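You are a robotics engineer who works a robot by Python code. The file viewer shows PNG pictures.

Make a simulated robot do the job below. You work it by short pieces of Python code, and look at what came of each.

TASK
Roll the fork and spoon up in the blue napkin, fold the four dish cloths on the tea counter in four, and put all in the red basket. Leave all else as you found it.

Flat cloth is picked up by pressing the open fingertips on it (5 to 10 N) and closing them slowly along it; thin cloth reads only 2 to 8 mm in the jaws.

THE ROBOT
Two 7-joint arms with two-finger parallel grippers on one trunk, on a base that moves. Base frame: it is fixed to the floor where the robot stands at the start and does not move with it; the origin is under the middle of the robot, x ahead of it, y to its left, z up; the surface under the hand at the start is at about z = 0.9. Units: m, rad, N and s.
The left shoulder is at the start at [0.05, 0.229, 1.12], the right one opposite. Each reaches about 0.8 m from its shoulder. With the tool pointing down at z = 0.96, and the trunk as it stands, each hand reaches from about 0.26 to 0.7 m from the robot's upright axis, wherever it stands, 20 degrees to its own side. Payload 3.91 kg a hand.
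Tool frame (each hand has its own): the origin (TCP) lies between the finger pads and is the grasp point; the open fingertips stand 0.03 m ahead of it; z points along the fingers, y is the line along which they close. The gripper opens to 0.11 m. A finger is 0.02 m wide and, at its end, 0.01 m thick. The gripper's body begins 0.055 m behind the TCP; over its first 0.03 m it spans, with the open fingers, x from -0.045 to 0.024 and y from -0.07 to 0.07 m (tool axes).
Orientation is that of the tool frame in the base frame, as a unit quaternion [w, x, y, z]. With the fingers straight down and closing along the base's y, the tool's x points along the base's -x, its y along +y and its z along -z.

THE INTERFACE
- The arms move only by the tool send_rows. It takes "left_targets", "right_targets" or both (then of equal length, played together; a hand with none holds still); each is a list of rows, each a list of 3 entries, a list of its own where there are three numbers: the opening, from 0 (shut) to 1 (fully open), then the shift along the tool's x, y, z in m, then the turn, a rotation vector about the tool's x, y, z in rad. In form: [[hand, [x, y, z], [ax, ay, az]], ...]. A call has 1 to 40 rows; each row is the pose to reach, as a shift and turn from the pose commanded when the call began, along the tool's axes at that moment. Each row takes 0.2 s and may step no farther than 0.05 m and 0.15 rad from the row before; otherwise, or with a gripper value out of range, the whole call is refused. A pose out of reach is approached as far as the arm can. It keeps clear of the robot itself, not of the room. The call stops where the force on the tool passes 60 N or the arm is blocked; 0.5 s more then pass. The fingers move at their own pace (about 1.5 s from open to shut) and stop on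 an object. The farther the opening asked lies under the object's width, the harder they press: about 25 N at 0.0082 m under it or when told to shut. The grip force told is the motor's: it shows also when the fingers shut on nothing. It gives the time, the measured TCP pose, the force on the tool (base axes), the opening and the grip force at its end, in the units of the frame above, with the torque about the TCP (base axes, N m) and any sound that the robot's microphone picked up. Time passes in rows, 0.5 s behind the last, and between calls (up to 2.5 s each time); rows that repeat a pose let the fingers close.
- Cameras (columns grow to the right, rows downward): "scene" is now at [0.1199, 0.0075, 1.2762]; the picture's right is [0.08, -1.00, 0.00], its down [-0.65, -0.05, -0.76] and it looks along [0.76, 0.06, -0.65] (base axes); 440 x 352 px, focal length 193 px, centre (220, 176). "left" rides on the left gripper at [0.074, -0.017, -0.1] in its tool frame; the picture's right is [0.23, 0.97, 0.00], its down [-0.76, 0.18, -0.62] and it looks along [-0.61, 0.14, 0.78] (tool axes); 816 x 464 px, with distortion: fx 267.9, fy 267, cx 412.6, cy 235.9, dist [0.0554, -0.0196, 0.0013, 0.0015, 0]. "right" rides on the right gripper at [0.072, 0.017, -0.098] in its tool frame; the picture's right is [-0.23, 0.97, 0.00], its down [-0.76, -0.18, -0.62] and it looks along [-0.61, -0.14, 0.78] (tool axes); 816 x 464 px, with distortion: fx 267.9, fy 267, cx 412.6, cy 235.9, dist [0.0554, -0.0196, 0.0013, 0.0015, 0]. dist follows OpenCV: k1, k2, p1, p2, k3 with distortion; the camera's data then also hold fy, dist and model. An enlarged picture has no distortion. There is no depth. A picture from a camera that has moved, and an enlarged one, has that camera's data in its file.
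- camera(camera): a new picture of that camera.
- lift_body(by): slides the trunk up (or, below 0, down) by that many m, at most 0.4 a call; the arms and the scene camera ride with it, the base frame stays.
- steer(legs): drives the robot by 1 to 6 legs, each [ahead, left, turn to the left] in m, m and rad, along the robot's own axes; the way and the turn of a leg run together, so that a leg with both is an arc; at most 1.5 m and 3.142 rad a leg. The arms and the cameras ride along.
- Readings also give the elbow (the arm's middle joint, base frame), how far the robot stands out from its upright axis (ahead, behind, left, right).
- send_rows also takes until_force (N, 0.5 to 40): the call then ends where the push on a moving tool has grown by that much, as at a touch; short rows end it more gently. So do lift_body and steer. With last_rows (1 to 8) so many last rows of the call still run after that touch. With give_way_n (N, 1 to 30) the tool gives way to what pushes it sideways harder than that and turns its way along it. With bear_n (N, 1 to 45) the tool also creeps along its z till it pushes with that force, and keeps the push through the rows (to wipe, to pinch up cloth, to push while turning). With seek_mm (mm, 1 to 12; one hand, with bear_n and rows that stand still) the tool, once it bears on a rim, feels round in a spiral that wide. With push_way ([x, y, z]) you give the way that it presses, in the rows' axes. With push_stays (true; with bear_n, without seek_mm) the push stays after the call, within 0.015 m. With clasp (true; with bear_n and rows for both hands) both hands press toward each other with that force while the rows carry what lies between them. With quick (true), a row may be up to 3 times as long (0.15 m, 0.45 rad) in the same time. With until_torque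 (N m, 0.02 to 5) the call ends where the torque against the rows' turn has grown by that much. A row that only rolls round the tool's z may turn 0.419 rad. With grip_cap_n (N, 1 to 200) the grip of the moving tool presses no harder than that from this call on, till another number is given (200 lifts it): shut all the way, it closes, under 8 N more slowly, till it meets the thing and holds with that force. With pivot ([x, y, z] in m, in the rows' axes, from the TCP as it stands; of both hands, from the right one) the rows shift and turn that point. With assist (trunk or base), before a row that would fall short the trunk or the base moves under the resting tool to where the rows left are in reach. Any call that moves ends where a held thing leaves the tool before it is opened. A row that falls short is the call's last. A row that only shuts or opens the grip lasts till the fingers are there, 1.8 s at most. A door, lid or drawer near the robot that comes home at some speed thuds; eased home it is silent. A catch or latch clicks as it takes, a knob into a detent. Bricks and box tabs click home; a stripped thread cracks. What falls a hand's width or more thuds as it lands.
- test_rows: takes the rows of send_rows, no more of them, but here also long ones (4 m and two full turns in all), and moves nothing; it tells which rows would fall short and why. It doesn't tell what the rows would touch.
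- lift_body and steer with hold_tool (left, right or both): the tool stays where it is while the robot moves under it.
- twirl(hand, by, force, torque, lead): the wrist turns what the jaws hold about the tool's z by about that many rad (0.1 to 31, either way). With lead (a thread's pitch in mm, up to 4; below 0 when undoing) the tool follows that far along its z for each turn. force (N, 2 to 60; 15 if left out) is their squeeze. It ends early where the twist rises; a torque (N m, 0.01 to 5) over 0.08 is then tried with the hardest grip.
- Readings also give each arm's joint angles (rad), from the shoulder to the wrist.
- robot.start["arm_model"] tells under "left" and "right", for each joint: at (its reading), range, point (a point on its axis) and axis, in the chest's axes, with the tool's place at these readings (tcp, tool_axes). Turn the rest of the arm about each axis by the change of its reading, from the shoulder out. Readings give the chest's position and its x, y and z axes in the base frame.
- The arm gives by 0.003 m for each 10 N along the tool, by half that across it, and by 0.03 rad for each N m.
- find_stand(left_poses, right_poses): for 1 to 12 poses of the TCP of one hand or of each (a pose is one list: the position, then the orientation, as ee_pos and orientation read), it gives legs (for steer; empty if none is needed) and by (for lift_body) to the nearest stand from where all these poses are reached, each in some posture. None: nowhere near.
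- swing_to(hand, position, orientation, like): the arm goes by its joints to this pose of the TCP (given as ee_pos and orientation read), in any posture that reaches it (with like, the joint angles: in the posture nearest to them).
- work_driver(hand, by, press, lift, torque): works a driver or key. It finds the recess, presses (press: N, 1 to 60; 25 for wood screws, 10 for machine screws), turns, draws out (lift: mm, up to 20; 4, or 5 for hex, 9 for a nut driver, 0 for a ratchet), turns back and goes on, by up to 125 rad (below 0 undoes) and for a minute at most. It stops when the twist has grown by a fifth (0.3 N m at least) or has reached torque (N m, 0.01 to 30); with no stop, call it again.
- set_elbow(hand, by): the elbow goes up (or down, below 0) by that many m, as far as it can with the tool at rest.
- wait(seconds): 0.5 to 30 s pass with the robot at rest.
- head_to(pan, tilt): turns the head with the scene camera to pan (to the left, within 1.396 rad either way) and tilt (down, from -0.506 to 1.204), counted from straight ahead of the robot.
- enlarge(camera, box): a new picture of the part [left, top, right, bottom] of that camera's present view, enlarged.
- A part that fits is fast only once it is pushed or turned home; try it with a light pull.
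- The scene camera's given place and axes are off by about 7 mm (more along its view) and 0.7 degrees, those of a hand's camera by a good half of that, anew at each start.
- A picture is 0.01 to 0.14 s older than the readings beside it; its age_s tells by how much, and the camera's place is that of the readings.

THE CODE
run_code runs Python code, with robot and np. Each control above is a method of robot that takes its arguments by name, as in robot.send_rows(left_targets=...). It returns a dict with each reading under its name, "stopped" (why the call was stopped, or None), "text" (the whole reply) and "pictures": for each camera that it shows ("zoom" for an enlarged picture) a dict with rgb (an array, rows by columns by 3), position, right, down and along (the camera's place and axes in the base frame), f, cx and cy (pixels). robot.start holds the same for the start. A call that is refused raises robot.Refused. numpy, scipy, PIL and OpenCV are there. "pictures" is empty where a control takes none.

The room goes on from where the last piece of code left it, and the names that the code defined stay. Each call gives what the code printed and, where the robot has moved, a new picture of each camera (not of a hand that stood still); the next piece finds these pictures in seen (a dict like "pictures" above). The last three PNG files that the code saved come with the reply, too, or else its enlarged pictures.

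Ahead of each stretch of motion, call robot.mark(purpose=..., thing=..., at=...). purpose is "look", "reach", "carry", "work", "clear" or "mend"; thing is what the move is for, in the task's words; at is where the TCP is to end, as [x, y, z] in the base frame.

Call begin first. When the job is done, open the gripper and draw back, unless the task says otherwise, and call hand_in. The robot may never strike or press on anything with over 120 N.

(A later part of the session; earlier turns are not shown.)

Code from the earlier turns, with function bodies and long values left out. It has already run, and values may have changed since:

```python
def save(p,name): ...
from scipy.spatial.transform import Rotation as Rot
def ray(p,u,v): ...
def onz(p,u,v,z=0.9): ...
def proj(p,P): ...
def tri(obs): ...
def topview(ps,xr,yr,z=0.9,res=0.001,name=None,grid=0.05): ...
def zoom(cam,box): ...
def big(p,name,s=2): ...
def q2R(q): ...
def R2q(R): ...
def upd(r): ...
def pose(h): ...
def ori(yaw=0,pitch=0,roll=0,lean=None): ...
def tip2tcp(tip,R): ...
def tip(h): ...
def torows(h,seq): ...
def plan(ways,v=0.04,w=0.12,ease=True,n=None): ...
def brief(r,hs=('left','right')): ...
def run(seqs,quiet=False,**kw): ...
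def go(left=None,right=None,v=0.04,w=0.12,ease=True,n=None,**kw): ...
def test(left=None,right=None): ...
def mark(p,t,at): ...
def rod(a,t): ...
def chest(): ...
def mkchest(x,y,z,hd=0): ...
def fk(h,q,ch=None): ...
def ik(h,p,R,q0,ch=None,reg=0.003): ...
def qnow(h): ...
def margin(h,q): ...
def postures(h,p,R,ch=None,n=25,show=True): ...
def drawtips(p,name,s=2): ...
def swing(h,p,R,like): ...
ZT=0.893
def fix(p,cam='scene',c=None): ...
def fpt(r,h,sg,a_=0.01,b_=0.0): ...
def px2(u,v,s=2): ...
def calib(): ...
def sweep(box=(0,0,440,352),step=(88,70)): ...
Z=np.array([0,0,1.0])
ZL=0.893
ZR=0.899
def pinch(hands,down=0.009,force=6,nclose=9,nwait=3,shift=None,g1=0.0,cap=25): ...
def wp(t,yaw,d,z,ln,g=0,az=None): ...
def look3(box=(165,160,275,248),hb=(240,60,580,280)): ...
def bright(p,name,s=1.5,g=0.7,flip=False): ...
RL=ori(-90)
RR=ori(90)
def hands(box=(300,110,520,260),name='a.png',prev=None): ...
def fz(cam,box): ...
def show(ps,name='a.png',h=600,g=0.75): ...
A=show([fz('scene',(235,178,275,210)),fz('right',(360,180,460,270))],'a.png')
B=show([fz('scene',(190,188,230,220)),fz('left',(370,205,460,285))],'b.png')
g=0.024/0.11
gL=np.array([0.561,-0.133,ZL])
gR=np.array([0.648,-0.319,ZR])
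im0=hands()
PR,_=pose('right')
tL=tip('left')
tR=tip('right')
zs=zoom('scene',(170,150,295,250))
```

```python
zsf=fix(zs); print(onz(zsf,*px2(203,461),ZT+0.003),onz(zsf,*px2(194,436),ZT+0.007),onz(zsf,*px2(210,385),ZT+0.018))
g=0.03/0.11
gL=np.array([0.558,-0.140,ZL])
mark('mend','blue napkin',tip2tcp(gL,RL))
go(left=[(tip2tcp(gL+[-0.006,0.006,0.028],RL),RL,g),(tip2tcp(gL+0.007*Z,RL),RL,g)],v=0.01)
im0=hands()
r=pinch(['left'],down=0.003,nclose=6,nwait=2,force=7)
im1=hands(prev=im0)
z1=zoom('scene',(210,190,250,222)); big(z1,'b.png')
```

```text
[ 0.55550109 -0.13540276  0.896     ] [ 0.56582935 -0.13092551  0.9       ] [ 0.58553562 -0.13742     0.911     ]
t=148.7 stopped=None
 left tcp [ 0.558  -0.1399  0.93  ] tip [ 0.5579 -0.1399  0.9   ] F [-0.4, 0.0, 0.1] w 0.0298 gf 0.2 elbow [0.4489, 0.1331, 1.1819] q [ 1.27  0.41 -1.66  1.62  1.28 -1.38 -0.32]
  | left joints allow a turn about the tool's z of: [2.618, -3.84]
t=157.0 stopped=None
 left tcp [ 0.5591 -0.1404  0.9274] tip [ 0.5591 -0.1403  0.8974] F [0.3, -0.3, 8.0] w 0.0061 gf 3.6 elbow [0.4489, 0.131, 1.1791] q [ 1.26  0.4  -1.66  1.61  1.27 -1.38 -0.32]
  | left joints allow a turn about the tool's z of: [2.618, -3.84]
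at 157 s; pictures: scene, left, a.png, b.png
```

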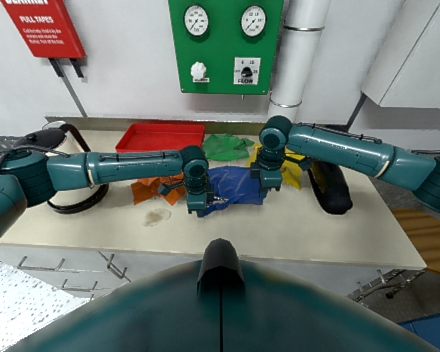

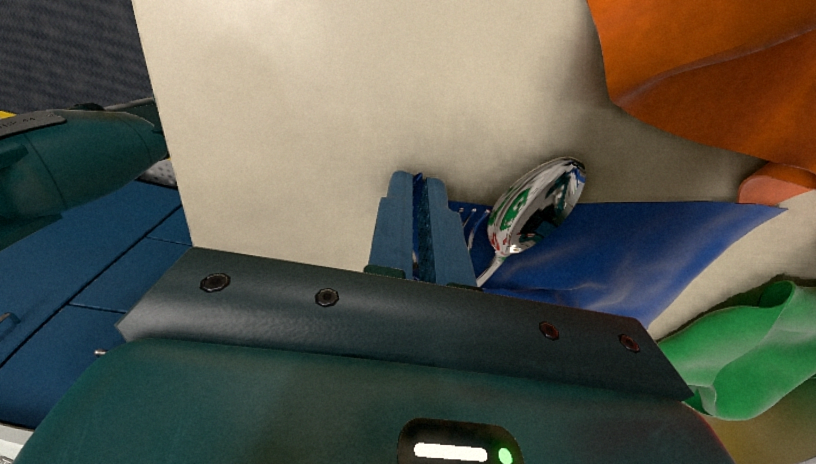

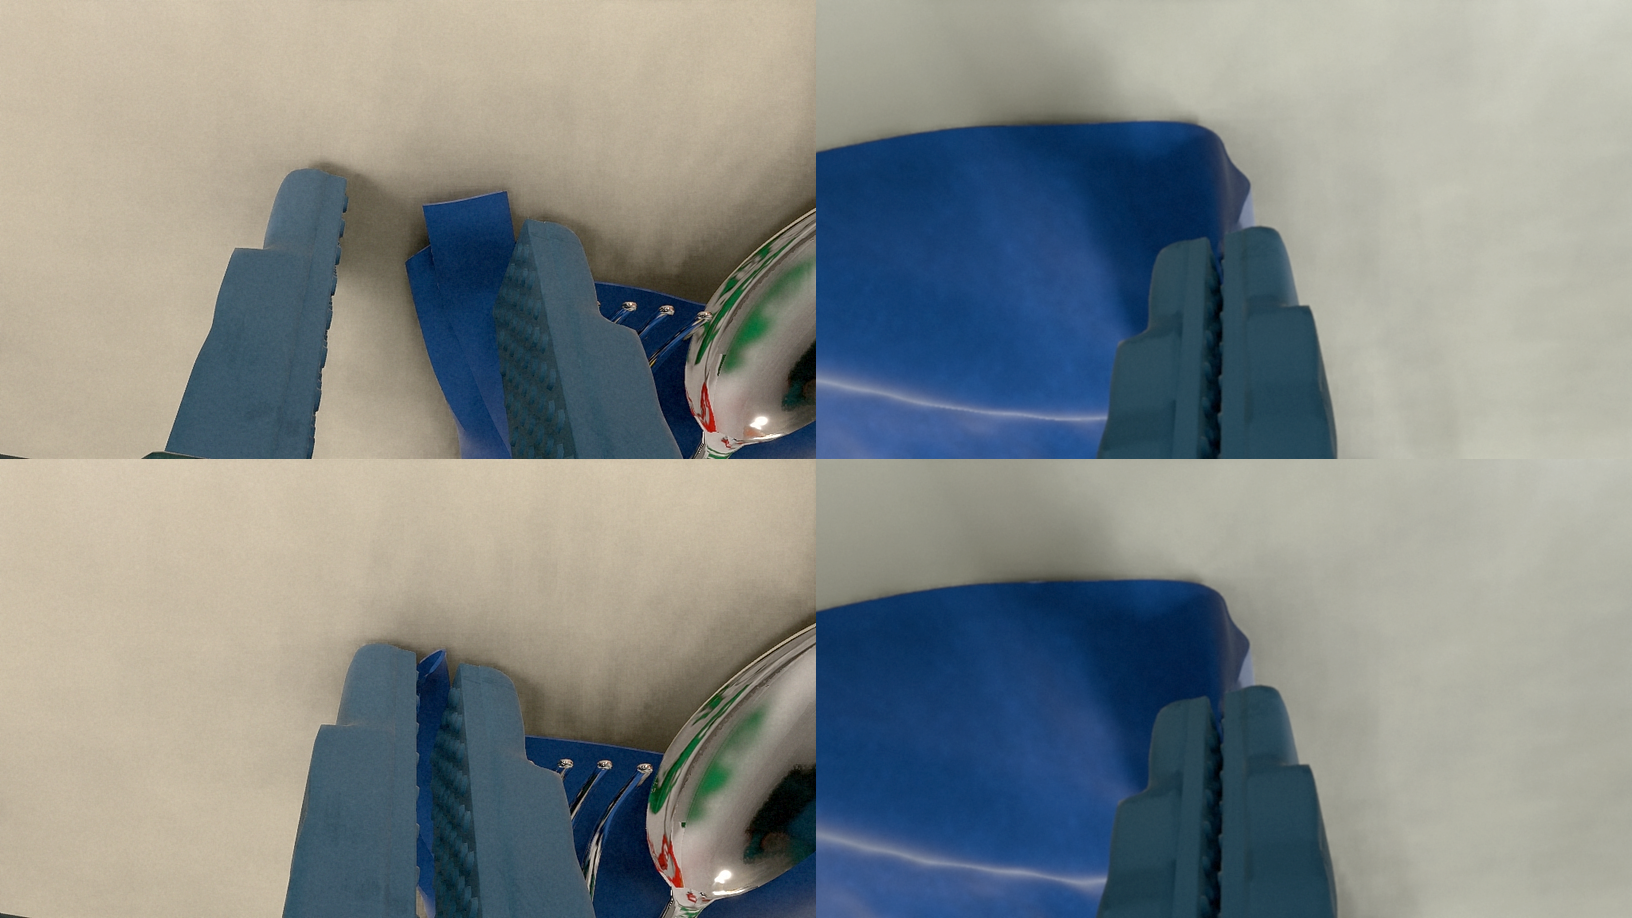

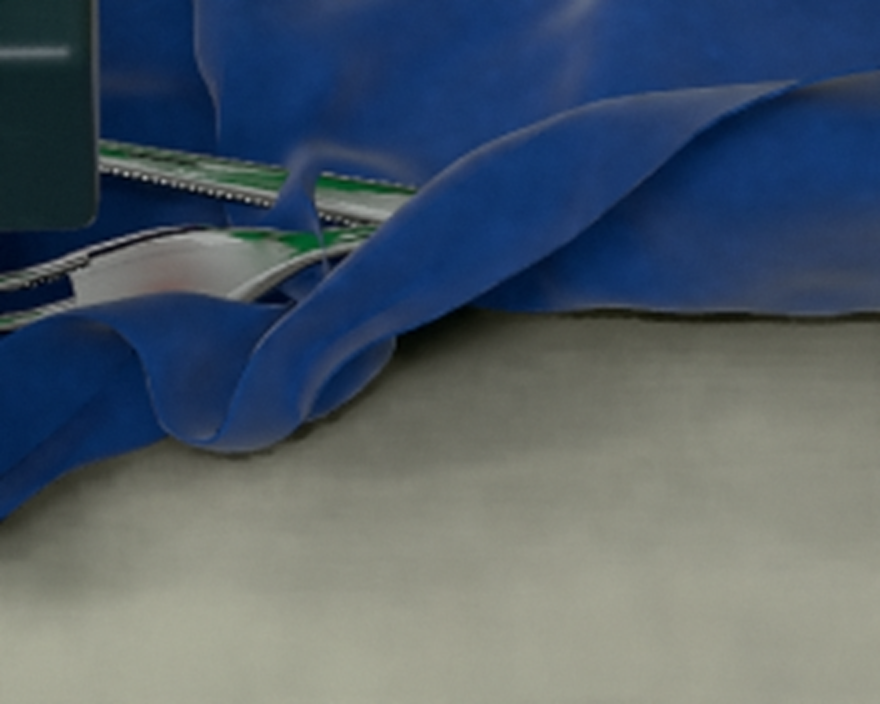

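```python
tL=tip('left'); tR=tip('right')
mark('mend','blue napkin',tip2tcp([0.495,-0.33,0.915],RR))
go(left=[(tip2tcp(tL+[-0.002,0.002,0.008],RL),RL,0),(tip2tcp([0.535,-0.12,0.92],RL),RL,0),(tip2tcp([0.505,-0.103,0.912],RL),RL,0)],
   right=[(tip2tcp(tR+[-0.01,0,0.0],RR),RR,0),(tip2tcp([0.54,-0.328,0.945],RR),RR,0),(tip2tcp([0.495,-0.33,0.918],RR),RR,0)],v=[0.005,0.014,0.014])
im1=hands((200,60,616,290))
zs=zoom('scene',(170,155,295,255)); big(zs,'b.png')
```

```text
t=159.4 stopped=None
 left tcp [ 0.504  -0.103   0.9387] tip [ 0.5041 -0.1029  0.9087] F [0.1, -0.2, 0.0] w 0.0016 gf 24.9 elbow [0.426, 0.1819, 1.184] q [ 1.25  0.58 -1.67  1.91  1.22 -1.41 -0.2 ]
 right tcp [ 0.4957 -0.3293  0.9471] tip [ 0.4958 -0.3292  0.9171] F [0.7, 0.1, 0.2] w 0.0016 gf 25.0 elbow [0.3951, -0.6119, 1.1568] q [ 1.1   0.7  -1.47  1.99  1.16 -1.53 -0.28]
  | left joints allow a turn about the tool's z of: [2.793, -3.665] right joints allow a turn about the tool's z of: [3.491, -2.793]
at 159 s; pictures: scene, right, left, a.png, b.png
```

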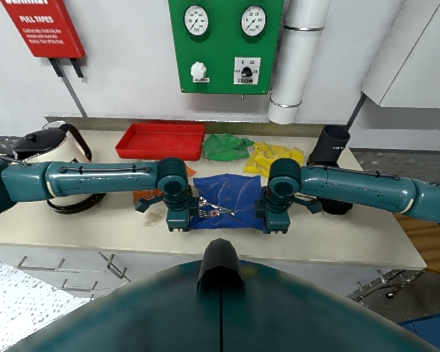

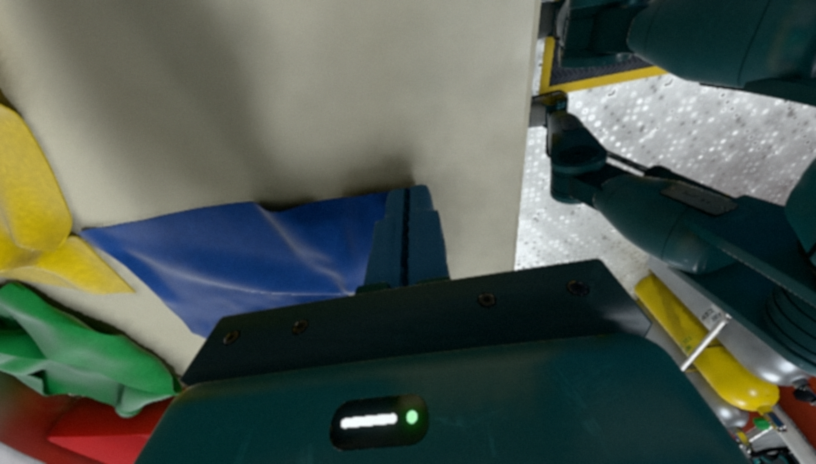

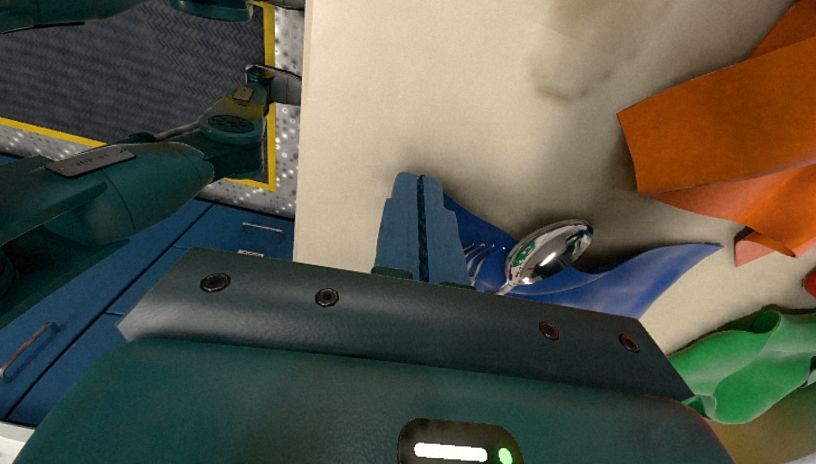

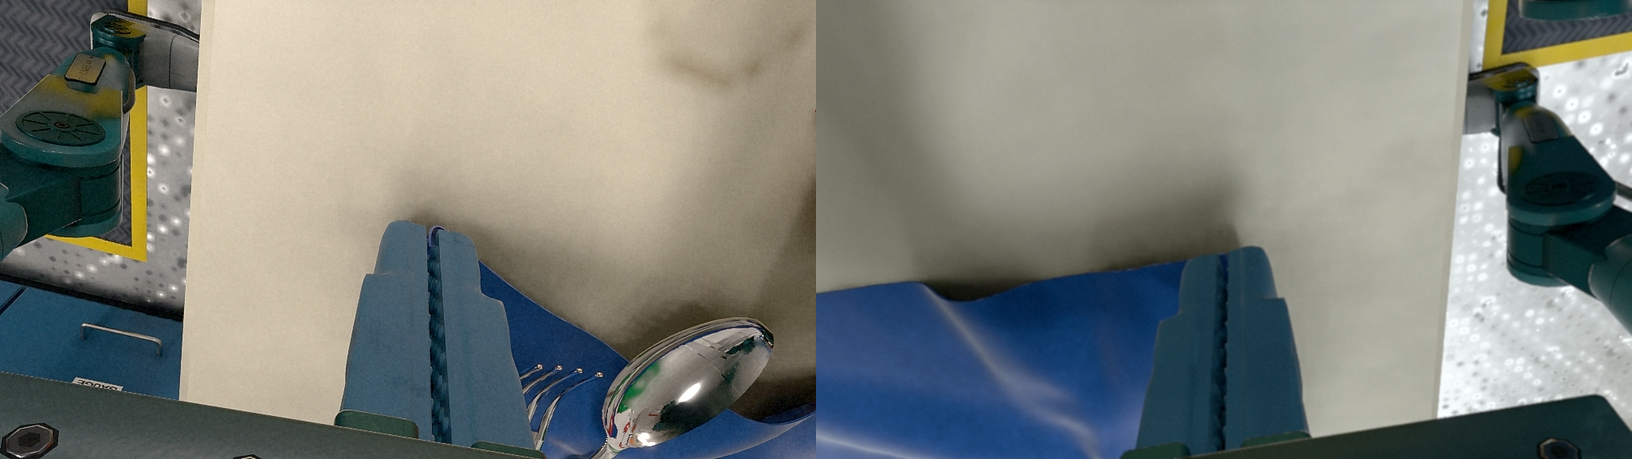

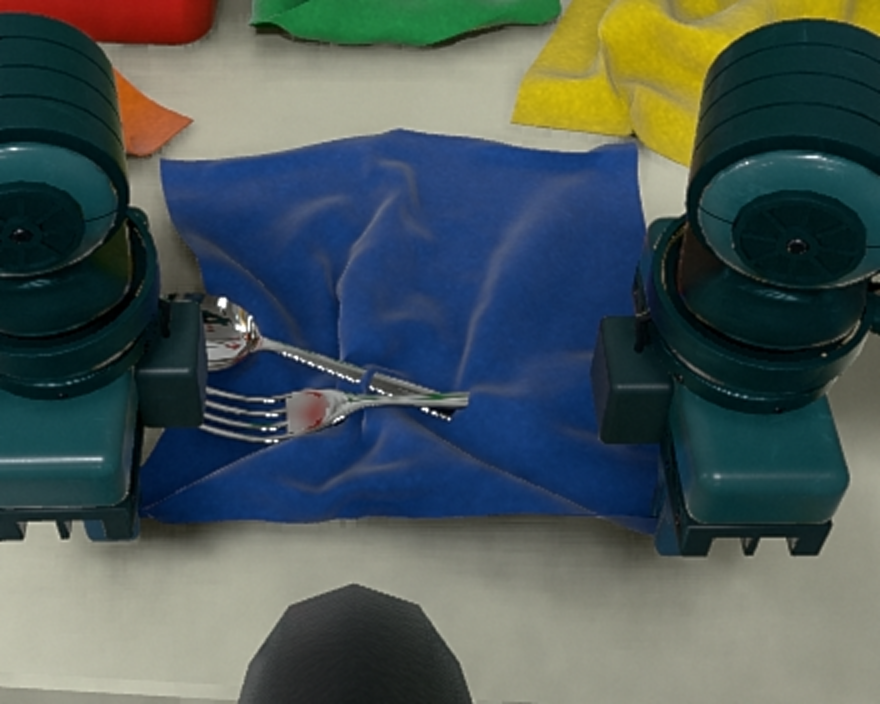

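```python
PL,_=pose('left'); PR,_=pose('right')
mark('mend','spoon',[0.58,-0.06,1.01])
go(left=[(PL+[-0.008,0.002,-0.004],RL,0.15),(PL+[-0.014,0.004,0.02],RL,0.25),([0.57,-0.05,1.01],ori(-100),0.2)],
   right=[(PR+[-0.004,-0.002,-0.006],RR,0.15),(PR+[-0.01,-0.004,0.02],RR,0.3),([0.58,-0.355,1.0],RR,0.9)],v=[0.003,0.02,0.035])
T=sweep((180,165,280,235),step=(50,40))
topview(T,(0.47,0.77),(-0.40,-0.04),z=ZT+0.004,res=0.0004,name='c.png',grid=0.02)
```

```text
t=161.6 stopped=None
 left tcp [ 0.5705 -0.0492  1.0093] tip [ 0.5704 -0.0493  0.9793] F [-0.3, 0.1, -0.2] w 0.0217 gf 0.2 elbow [0.4199, 0.21, 1.2281] q [ 1.41  0.69 -1.58  1.78  1.43 -1.48 -0.64]
 right tcp [ 0.5806 -0.3547  1.0004] tip [ 0.5805 -0.3547  0.9704] F [0.8, 0.2, 0.1] w 0.0994 gf 0.1 elbow [0.414, -0.6052, 1.19] q [ 1.25  0.66 -1.39  1.74  1.32 -1.59 -0.53]
  | left joints allow a turn about the tool's z of: [2.269, -3.665] right joints allow a turn about the tool's z of: [3.665, -2.443]
at 162 s; pictures: scene, right, left, c.png
```

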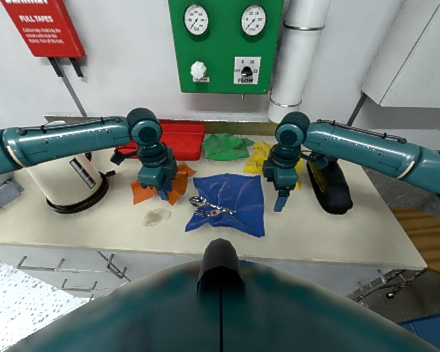

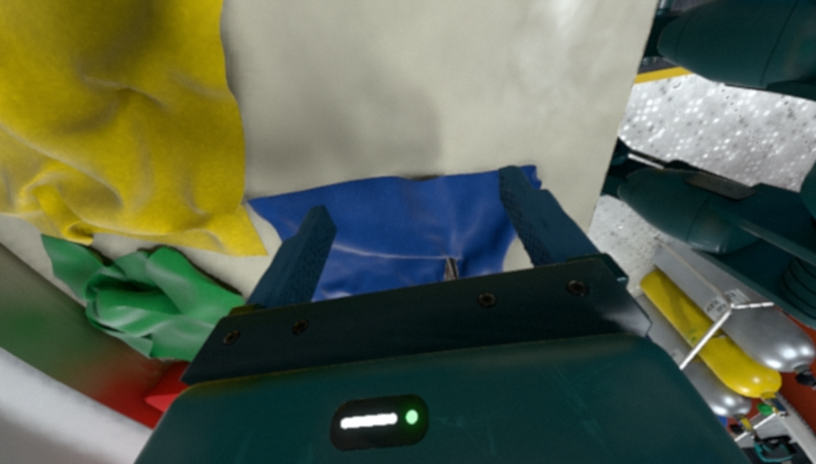

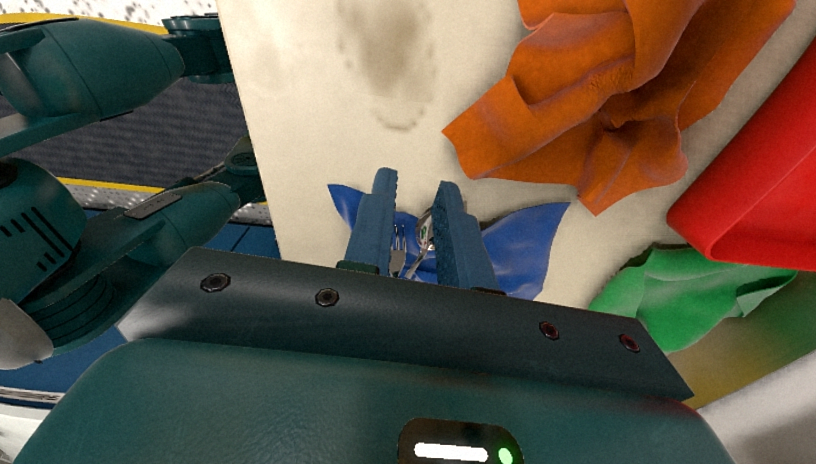

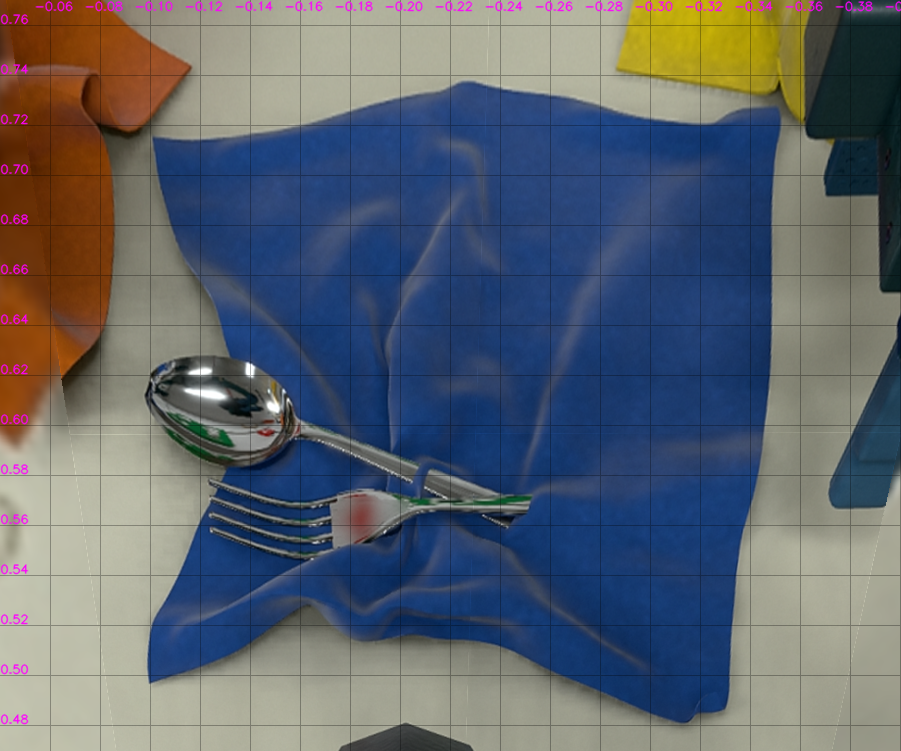

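```python
RS=ori(-107)
gS=np.array([0.586,-0.167,0.9035]); gH=np.array([0.585,-0.322,ZR])
mark('mend','spoon',tip2tcp(gS,RS))
go(left=[(tip2tcp(gS+[0,0.02,0.055],RS),RS,0.17),(tip2tcp(gS+[0,0,0.018],RS),RS,0.17)],right=[(tip2tcp(gH+[0,-0.005,0.04],RR),RR,0.9),(tip2tcp(gH+[0,0,0.008],RR),RR,0.9)],v=0.025)
P,R=pose('right')
r=run({'right':[(P+[0,0,-0.003],R,0.9)]*4},bear_n=4,push_stays=True)
zl=fz('left',(330,120,510,270)); drawtips(zl,'a.png',1.3)
topview([zl],(0.55,0.63),(-0.22,-0.11),z=0.910,res=0.0002,name='c.png',grid=0.01)
```

```text
t=163.4 stopped=None
 left tcp [ 0.5857 -0.167   0.9508] tip [ 0.5858 -0.1669  0.9208] F [-0.3, -0.2, 0.3] w 0.0187 gf 0.0 elbow [0.4629, 0.1021, 1.1941] q [ 1.32  0.3  -1.64  1.48  1.34 -1.41 -0.66]
 right tcp [ 0.5839 -0.3216  0.9361] tip [ 0.5838 -0.3216  0.9061] F [0.0, 0.1, 0.1] w 0.0994 gf 0.1 elbow [0.4228, -0.573, 1.159] q [ 1.15  0.55 -1.45  1.61  1.21 -1.49 -0.51]
  | left joints allow a turn about the tool's z of: [2.269, -4.189] right joints allow a turn about the tool's z of: [4.014, -2.443]
t=164.3 stopped=None
 right tcp [ 0.5848 -0.3221  0.9314] tip [ 0.5846 -0.3221  0.9014] F [0.8, -0.2, 4.1] w 0.0994 gf 0.1 elbow [0.422, -0.572, 1.1571] q [ 1.14  0.54 -1.45  1.6   1.21 -1.48 -0.52]
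  | right joints allow a turn about the tool's z of: [4.014, -2.443]
at 164 s; pictures: scene, right, left, a.png, c.png
```

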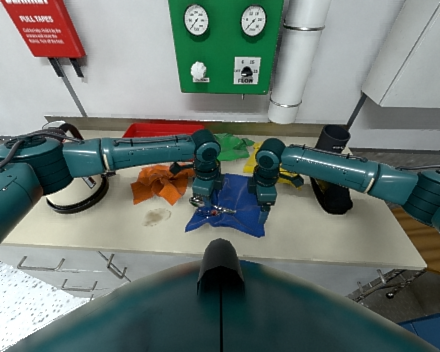

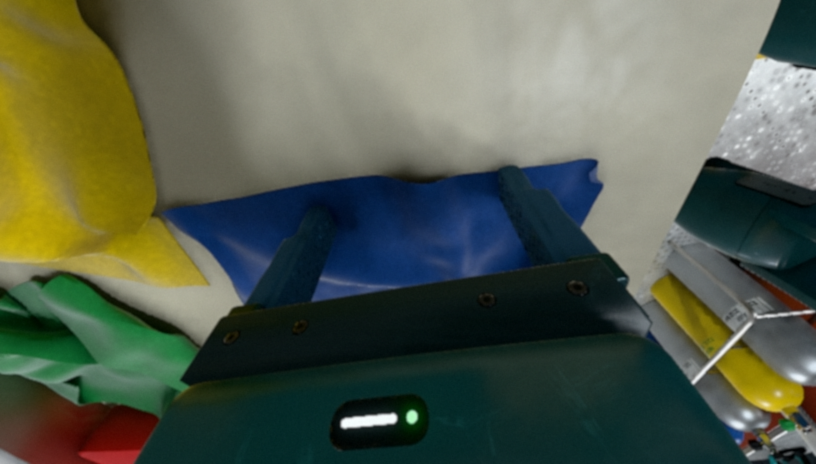

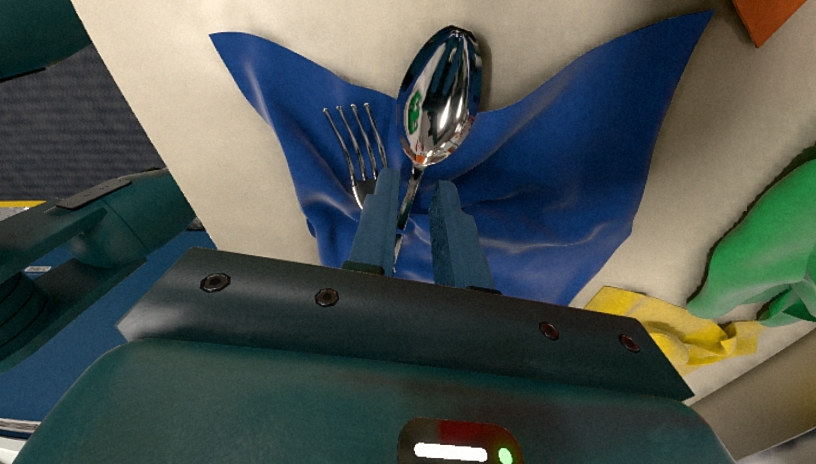

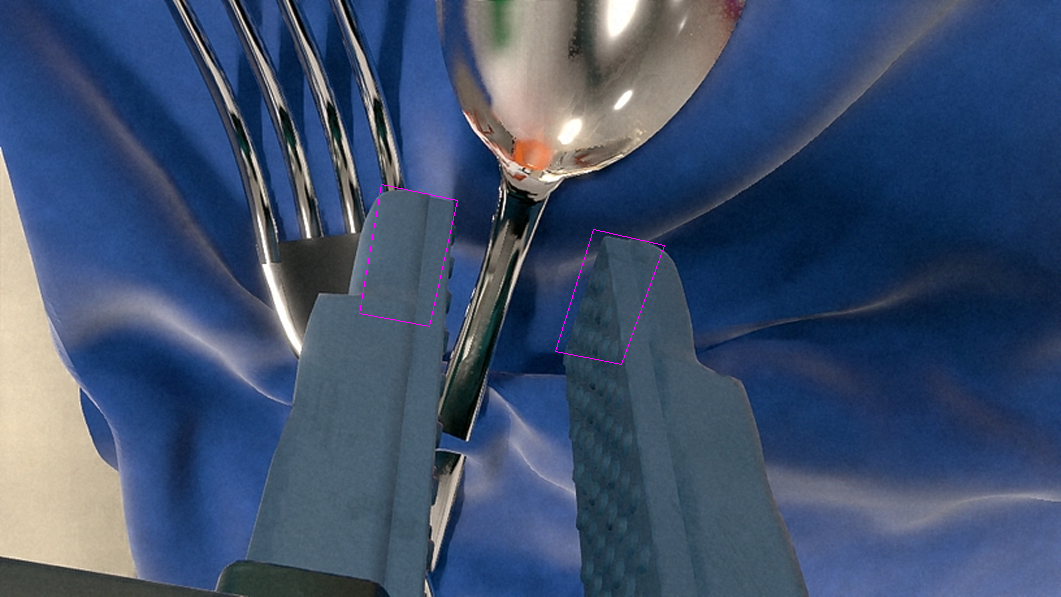

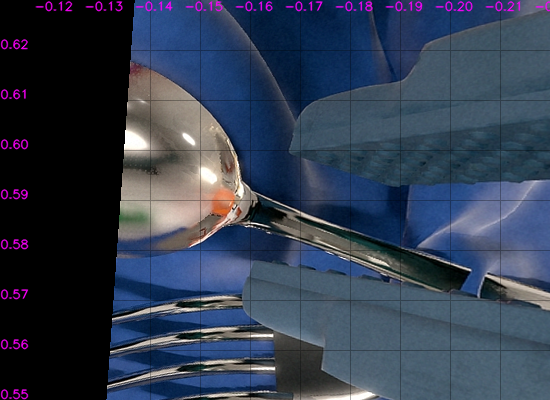

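```python
gS=np.array([0.5853,-0.171,0.9025])
r=go(left=[(tip2tcp(gS,RS),RS,0.17)],v=0.005,ease=False,until_force=2)
P,R=pose('left'); g0=tip('left')
r=run({'left':[(P,R,0.0)]},grip_cap_n=25)
assert r['left_grip_width']>0.003
ax=np.array([np.sin(np.radians(17)),np.cos(np.radians(17)),0]); E0=np.r_[(g0-0.115*ax)[:2],0.895]
def drawout(s,th,dz=0):
    Q=Rot.from_rotvec(np.array([ax[1],-ax[0],0])*np.radians(th)); Rr=Q*RS
    return (tip2tcp(E0+s*ax+dz*Z+Q.apply(g0-E0),Rr),Rr,0)
mark('mend','spoon',drawout(0.11,16,0.012)[0])
go(left=[drawout(0.012,7),drawout(0.04,15),drawout(0.11,16,0.012)],v=0.012,w=0.06)
zs=zoom('scene',(160,160,280,256)); big(zs,'b.png')
zl=fz('left',(250,60,570,290)); bright(zl,'a.png',1.3)
```

```text
t=165.6 stopped=None
 left tcp [ 0.5852 -0.1708  0.9325] tip [ 0.585  -0.1708  0.9025] F [0.2, 0.2, 0.1] w 0.0187 gf 0.0 elbow [0.462, 0.095, 1.1839] q [ 1.29  0.28 -1.66  1.44  1.33 -1.38 -0.67]
  | left joints allow a turn about the tool's z of: [2.269, -4.363]
t=166.4 stopped=None
 left tcp [ 0.5853 -0.1711  0.9323] tip [ 0.5851 -0.1711  0.9023] F [-0.2, 0.0, 0.2] w 0.0056 gf 15.4 elbow [0.462, 0.095, 1.1839] q [ 1.29  0.28 -1.66  1.44  1.33 -1.38 -0.67]
  | left joints allow a turn about the tool's z of: [2.269, -4.363]
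t=169.3 stopped=None
 left tcp [ 0.6124 -0.0796  0.9747] tip [ 0.6149 -0.0718  0.9458] F [0.0, -1.8, -1.2] w 0.0057 gf 15.7 elbow [0.4611, 0.1291, 1.227] q [ 1.44  0.39 -1.74  1.52  1.27 -1.56 -0.68]
  | left joints allow a turn about the tool's z of: [2.269, -4.014]
at 170 s; pictures: scene, left, b.png, a.png
```

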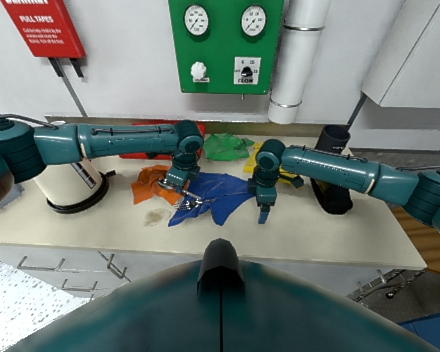

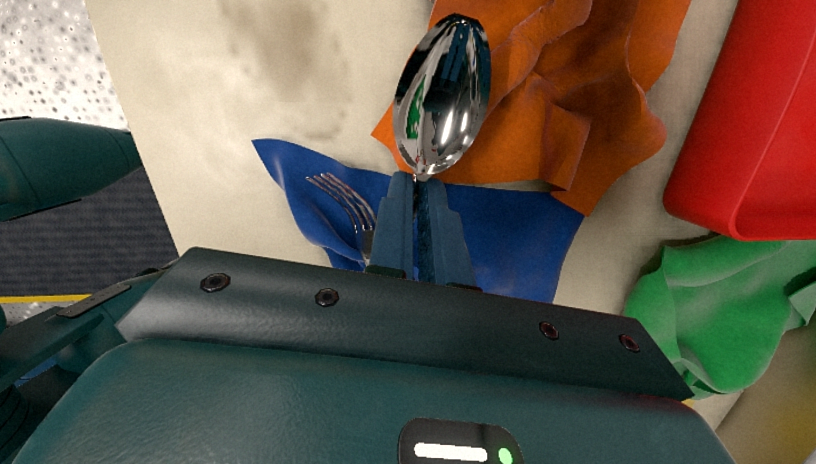

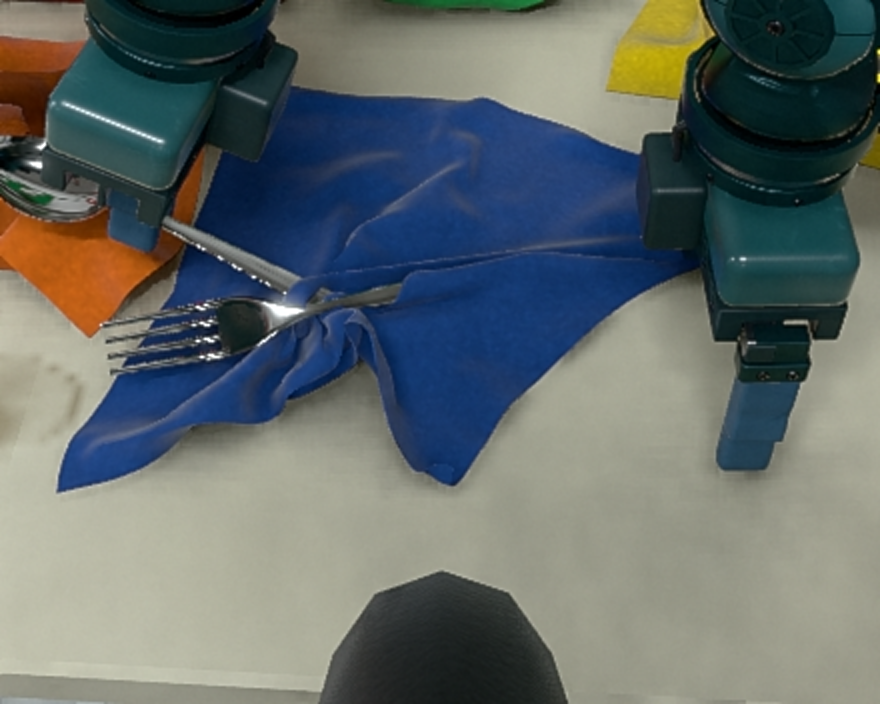

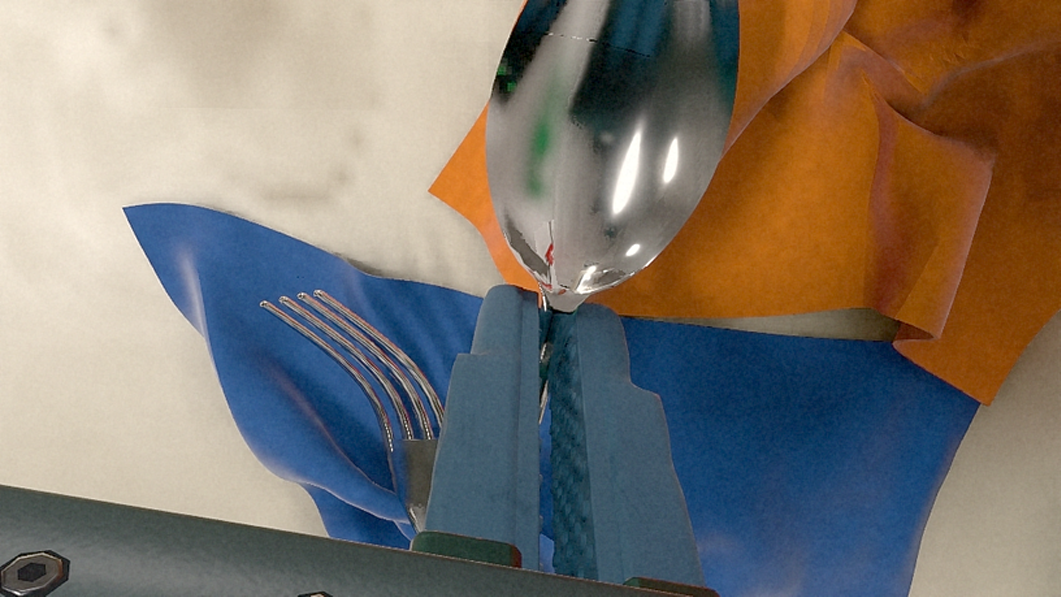

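```python
z1=fz('scene',(190,190,230,222)); bright(z1,'a.png',2,0.7)
z2=fz('right',(200,140,520,310)); bright(z2,'b.png',1.3,0.7)
T=sweep((170,165,280,235),step=(55,40))
topview(T,(0.47,0.77),(-0.40,-0.0),z=ZT+0.004,res=0.0004,name='c.png',grid=0.02)
r=upd(robot.wait(seconds=0.5)); brief(r)
```

```text
t=174.7 stopped=None
 left tcp [ 0.6124 -0.0797  0.9746] tip [ 0.6148 -0.0719  0.9457] F [0.1, -1.4, -1.2] w 0.0056 gf 15.4 elbow [0.4611, 0.1291, 1.227] q [ 1.44  0.39 -1.74  1.52  1.27 -1.56 -0.68]
 right tcp [ 0.5846 -0.3212  0.931 ] tip [ 0.5847 -0.321   0.901 ] F [-0.1, 2.5, 4.4] w 0.0994 gf 0.0 elbow [0.4218, -0.5729, 1.1561] q [ 1.14  0.55 -1.45  1.61  1.2  -1.47 -0.52]
at 175 s; pictures: scene, a.png, b.png, c.png
```

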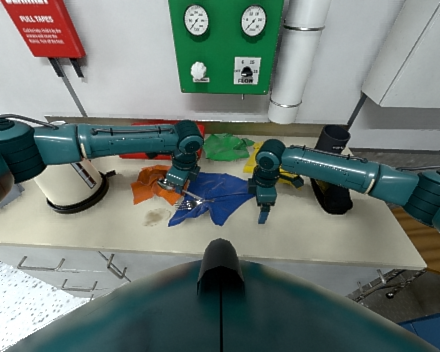

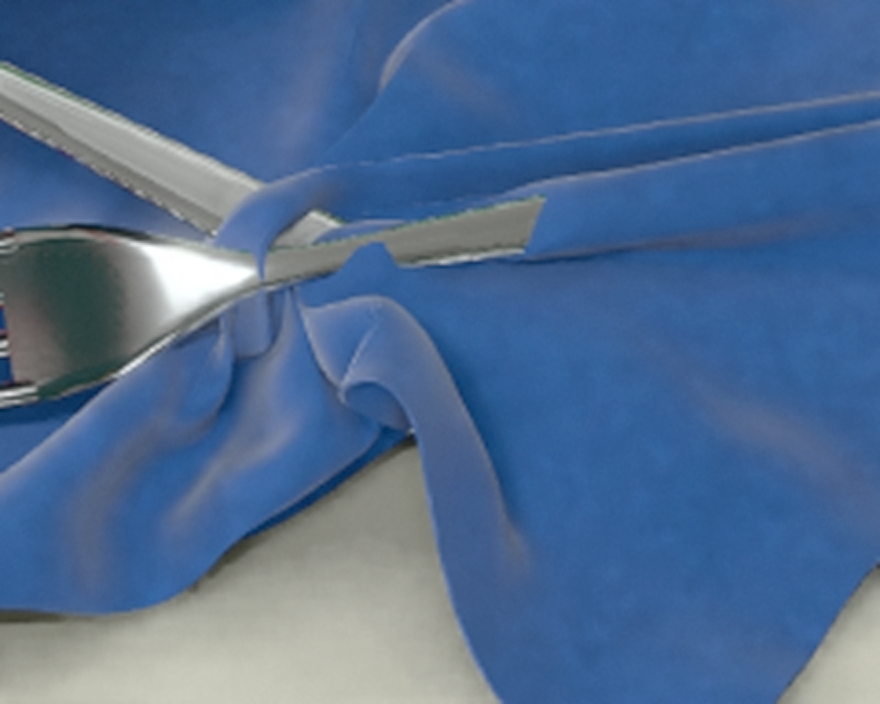

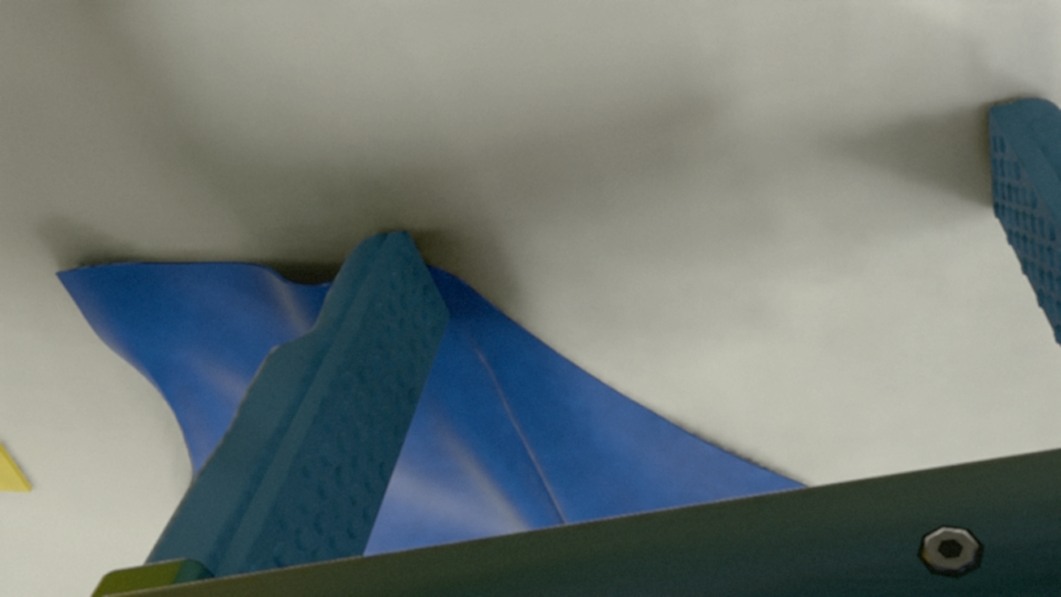

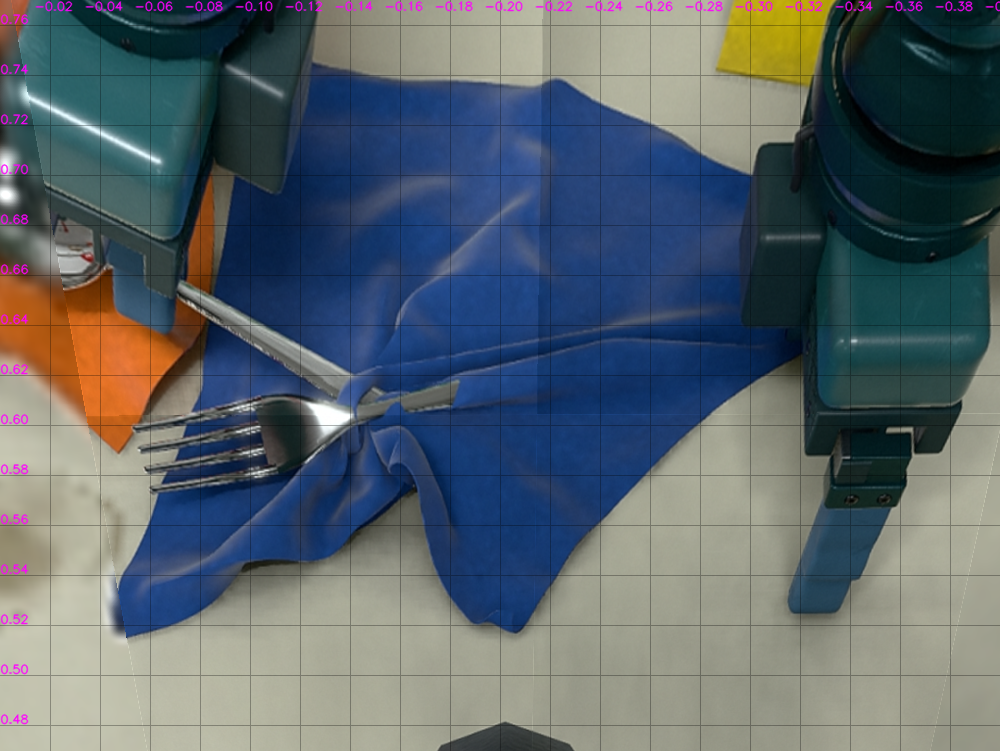

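```python
P,R=pose('right')
gH=np.array([0.636,-0.278,ZR])
mark('mend','blue napkin',tip2tcp(gH,RR))
go(right=[(P+[0.004,0,0.018],R,0.8),(tip2tcp(gH+[0,0,0.024],RR),RR,0.4),(tip2tcp(gH+[0,0,0.008],RR),RR,0.38)],v=0.012)
r=pinch(['right'],down=0.004,nclose=7,nwait=2,cap=40)
z2=fz('right',(250,120,570,290)); bright(z2,'b.png',1.2,0.7)
zs=zoom('scene',(160,160,280,256)); big(zs,'a.png')
```

```text
t=177.1 stopped=None
 right tcp [ 0.6361 -0.2796  0.9352] tip [ 0.6361 -0.2798  0.9052] F [0.7, 0.1, 0.4] w 0.0437 gf 0.1 elbow [0.449, -0.5111, 1.1591] q [ 1.18  0.33 -1.43  1.3   1.21 -1.49 -0.61]
  | right joints allow a turn about the tool's z of: [4.363, -2.443]
t=181.1 stopped=None
 right tcp [ 0.6372 -0.2793  0.9312] tip [ 0.6374 -0.2793  0.9012] F [1.2, 0.5, 5.7] w 0.0019 gf 24.6 elbow [0.4479, -0.511, 1.156] q [ 1.18  0.33 -1.43  1.29  1.2  -1.47 -0.61]
  | right joints allow a turn about the tool's z of: [4.363, -2.443]
at 181 s; pictures: scene, right, b.png, a.png
```

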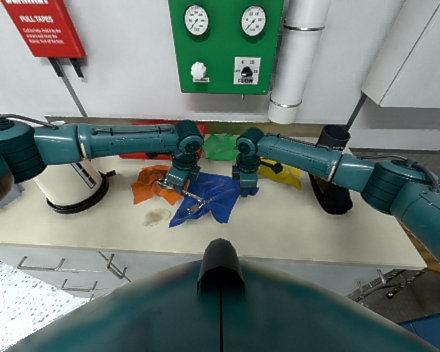

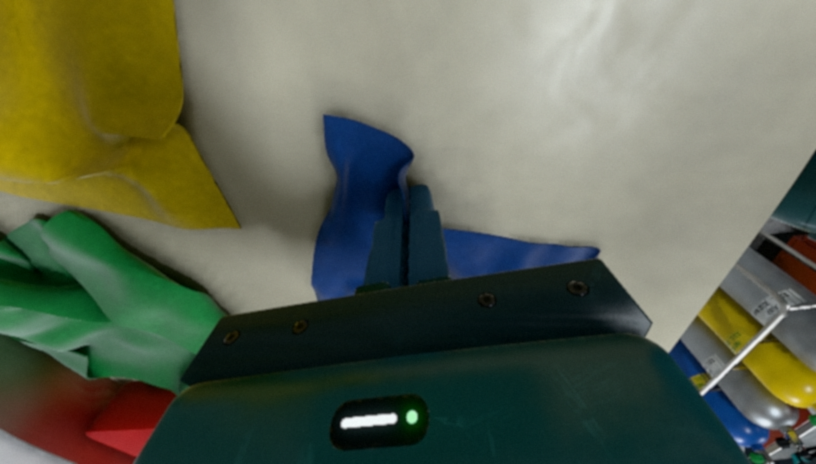

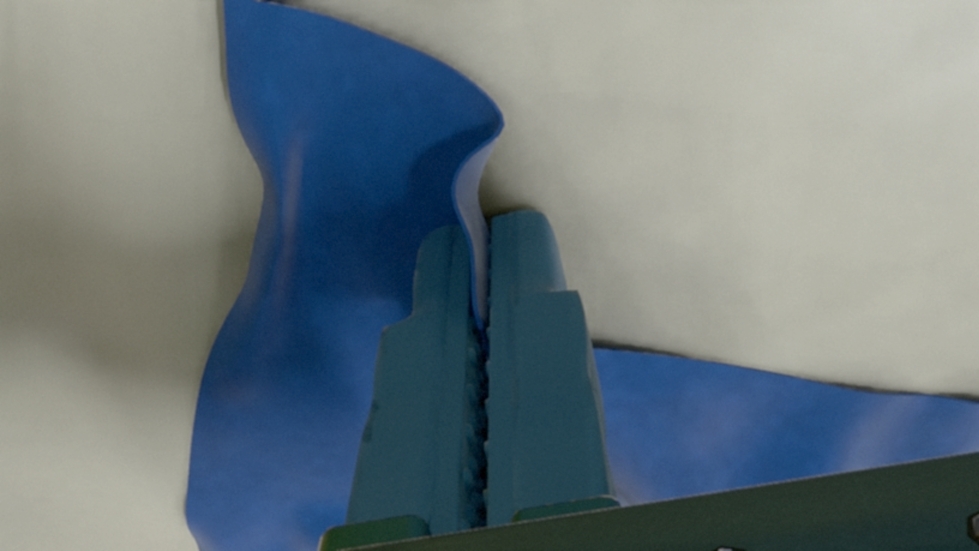

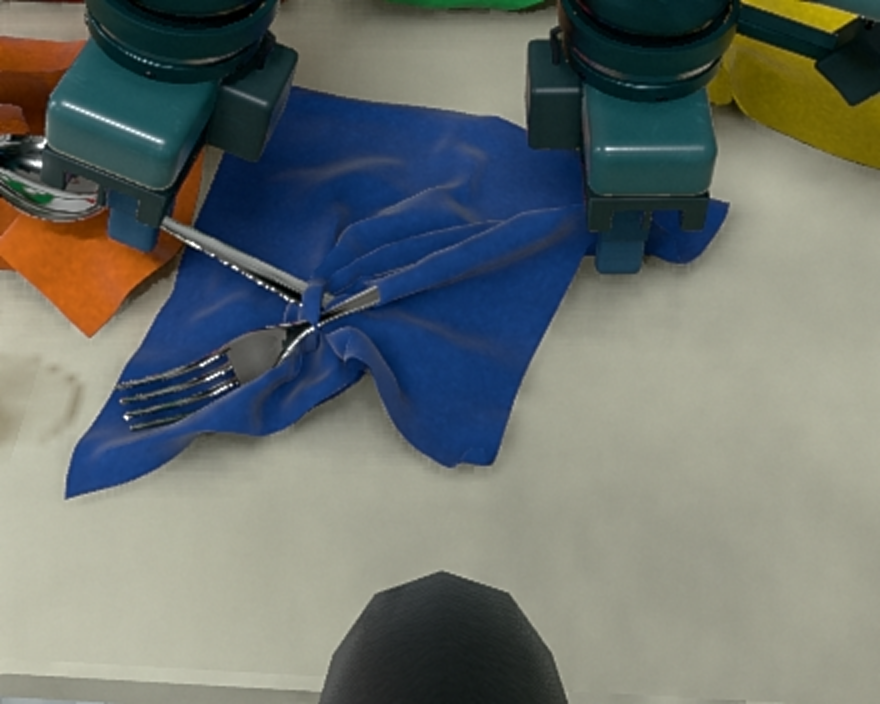

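```python
mark('mend','blue napkin',tip2tcp([0.535,-0.37,0.915],RR))
go(right=[(tip2tcp([0.625,-0.28,0.912],RR),RR,0),(tip2tcp([0.575,-0.285,0.915],RR),RR,0)],v=0.018,quiet=True)
r=go(right=[(tip2tcp([0.54,-0.375,0.915],RR),RR,0)],v=0.005,ease=False,until_force=9)
brief(r,('left',))
zs=zoom('scene',(160,170,280,266)); big(zs,'a.png')
z1=fz('scene',(190,190,240,230)); bright(z1,'b.png',2,0.7)
```

```text
t=187.1 stopped=None
 right tcp [ 0.5408 -0.3744  0.9446] tip [ 0.5408 -0.3744  0.9146] F [0.4, 0.2, 0.2] w 0.0019 gf 25.1 elbow [0.383, -0.629, 1.1623] q [ 1.09  0.76 -1.4   1.85  1.2  -1.5  -0.5 ]
  | right joints allow a turn about the tool's z of: [3.84, -2.618]
t=187.1 stopped=None
 left tcp [ 0.6134 -0.0788  0.9744] tip [ 0.6158 -0.0709  0.9456] F [-0.2, -0.3, -0.1] w 0.0056 gf 16.0 elbow [0.4611, 0.1291, 1.227] q [ 1.44  0.39 -1.74  1.52  1.27 -1.56 -0.69]
  | right joints allow a turn about the tool's z of: [3.84, -2.618]
at 187 s; pictures: scene, right, a.png, b.png
```

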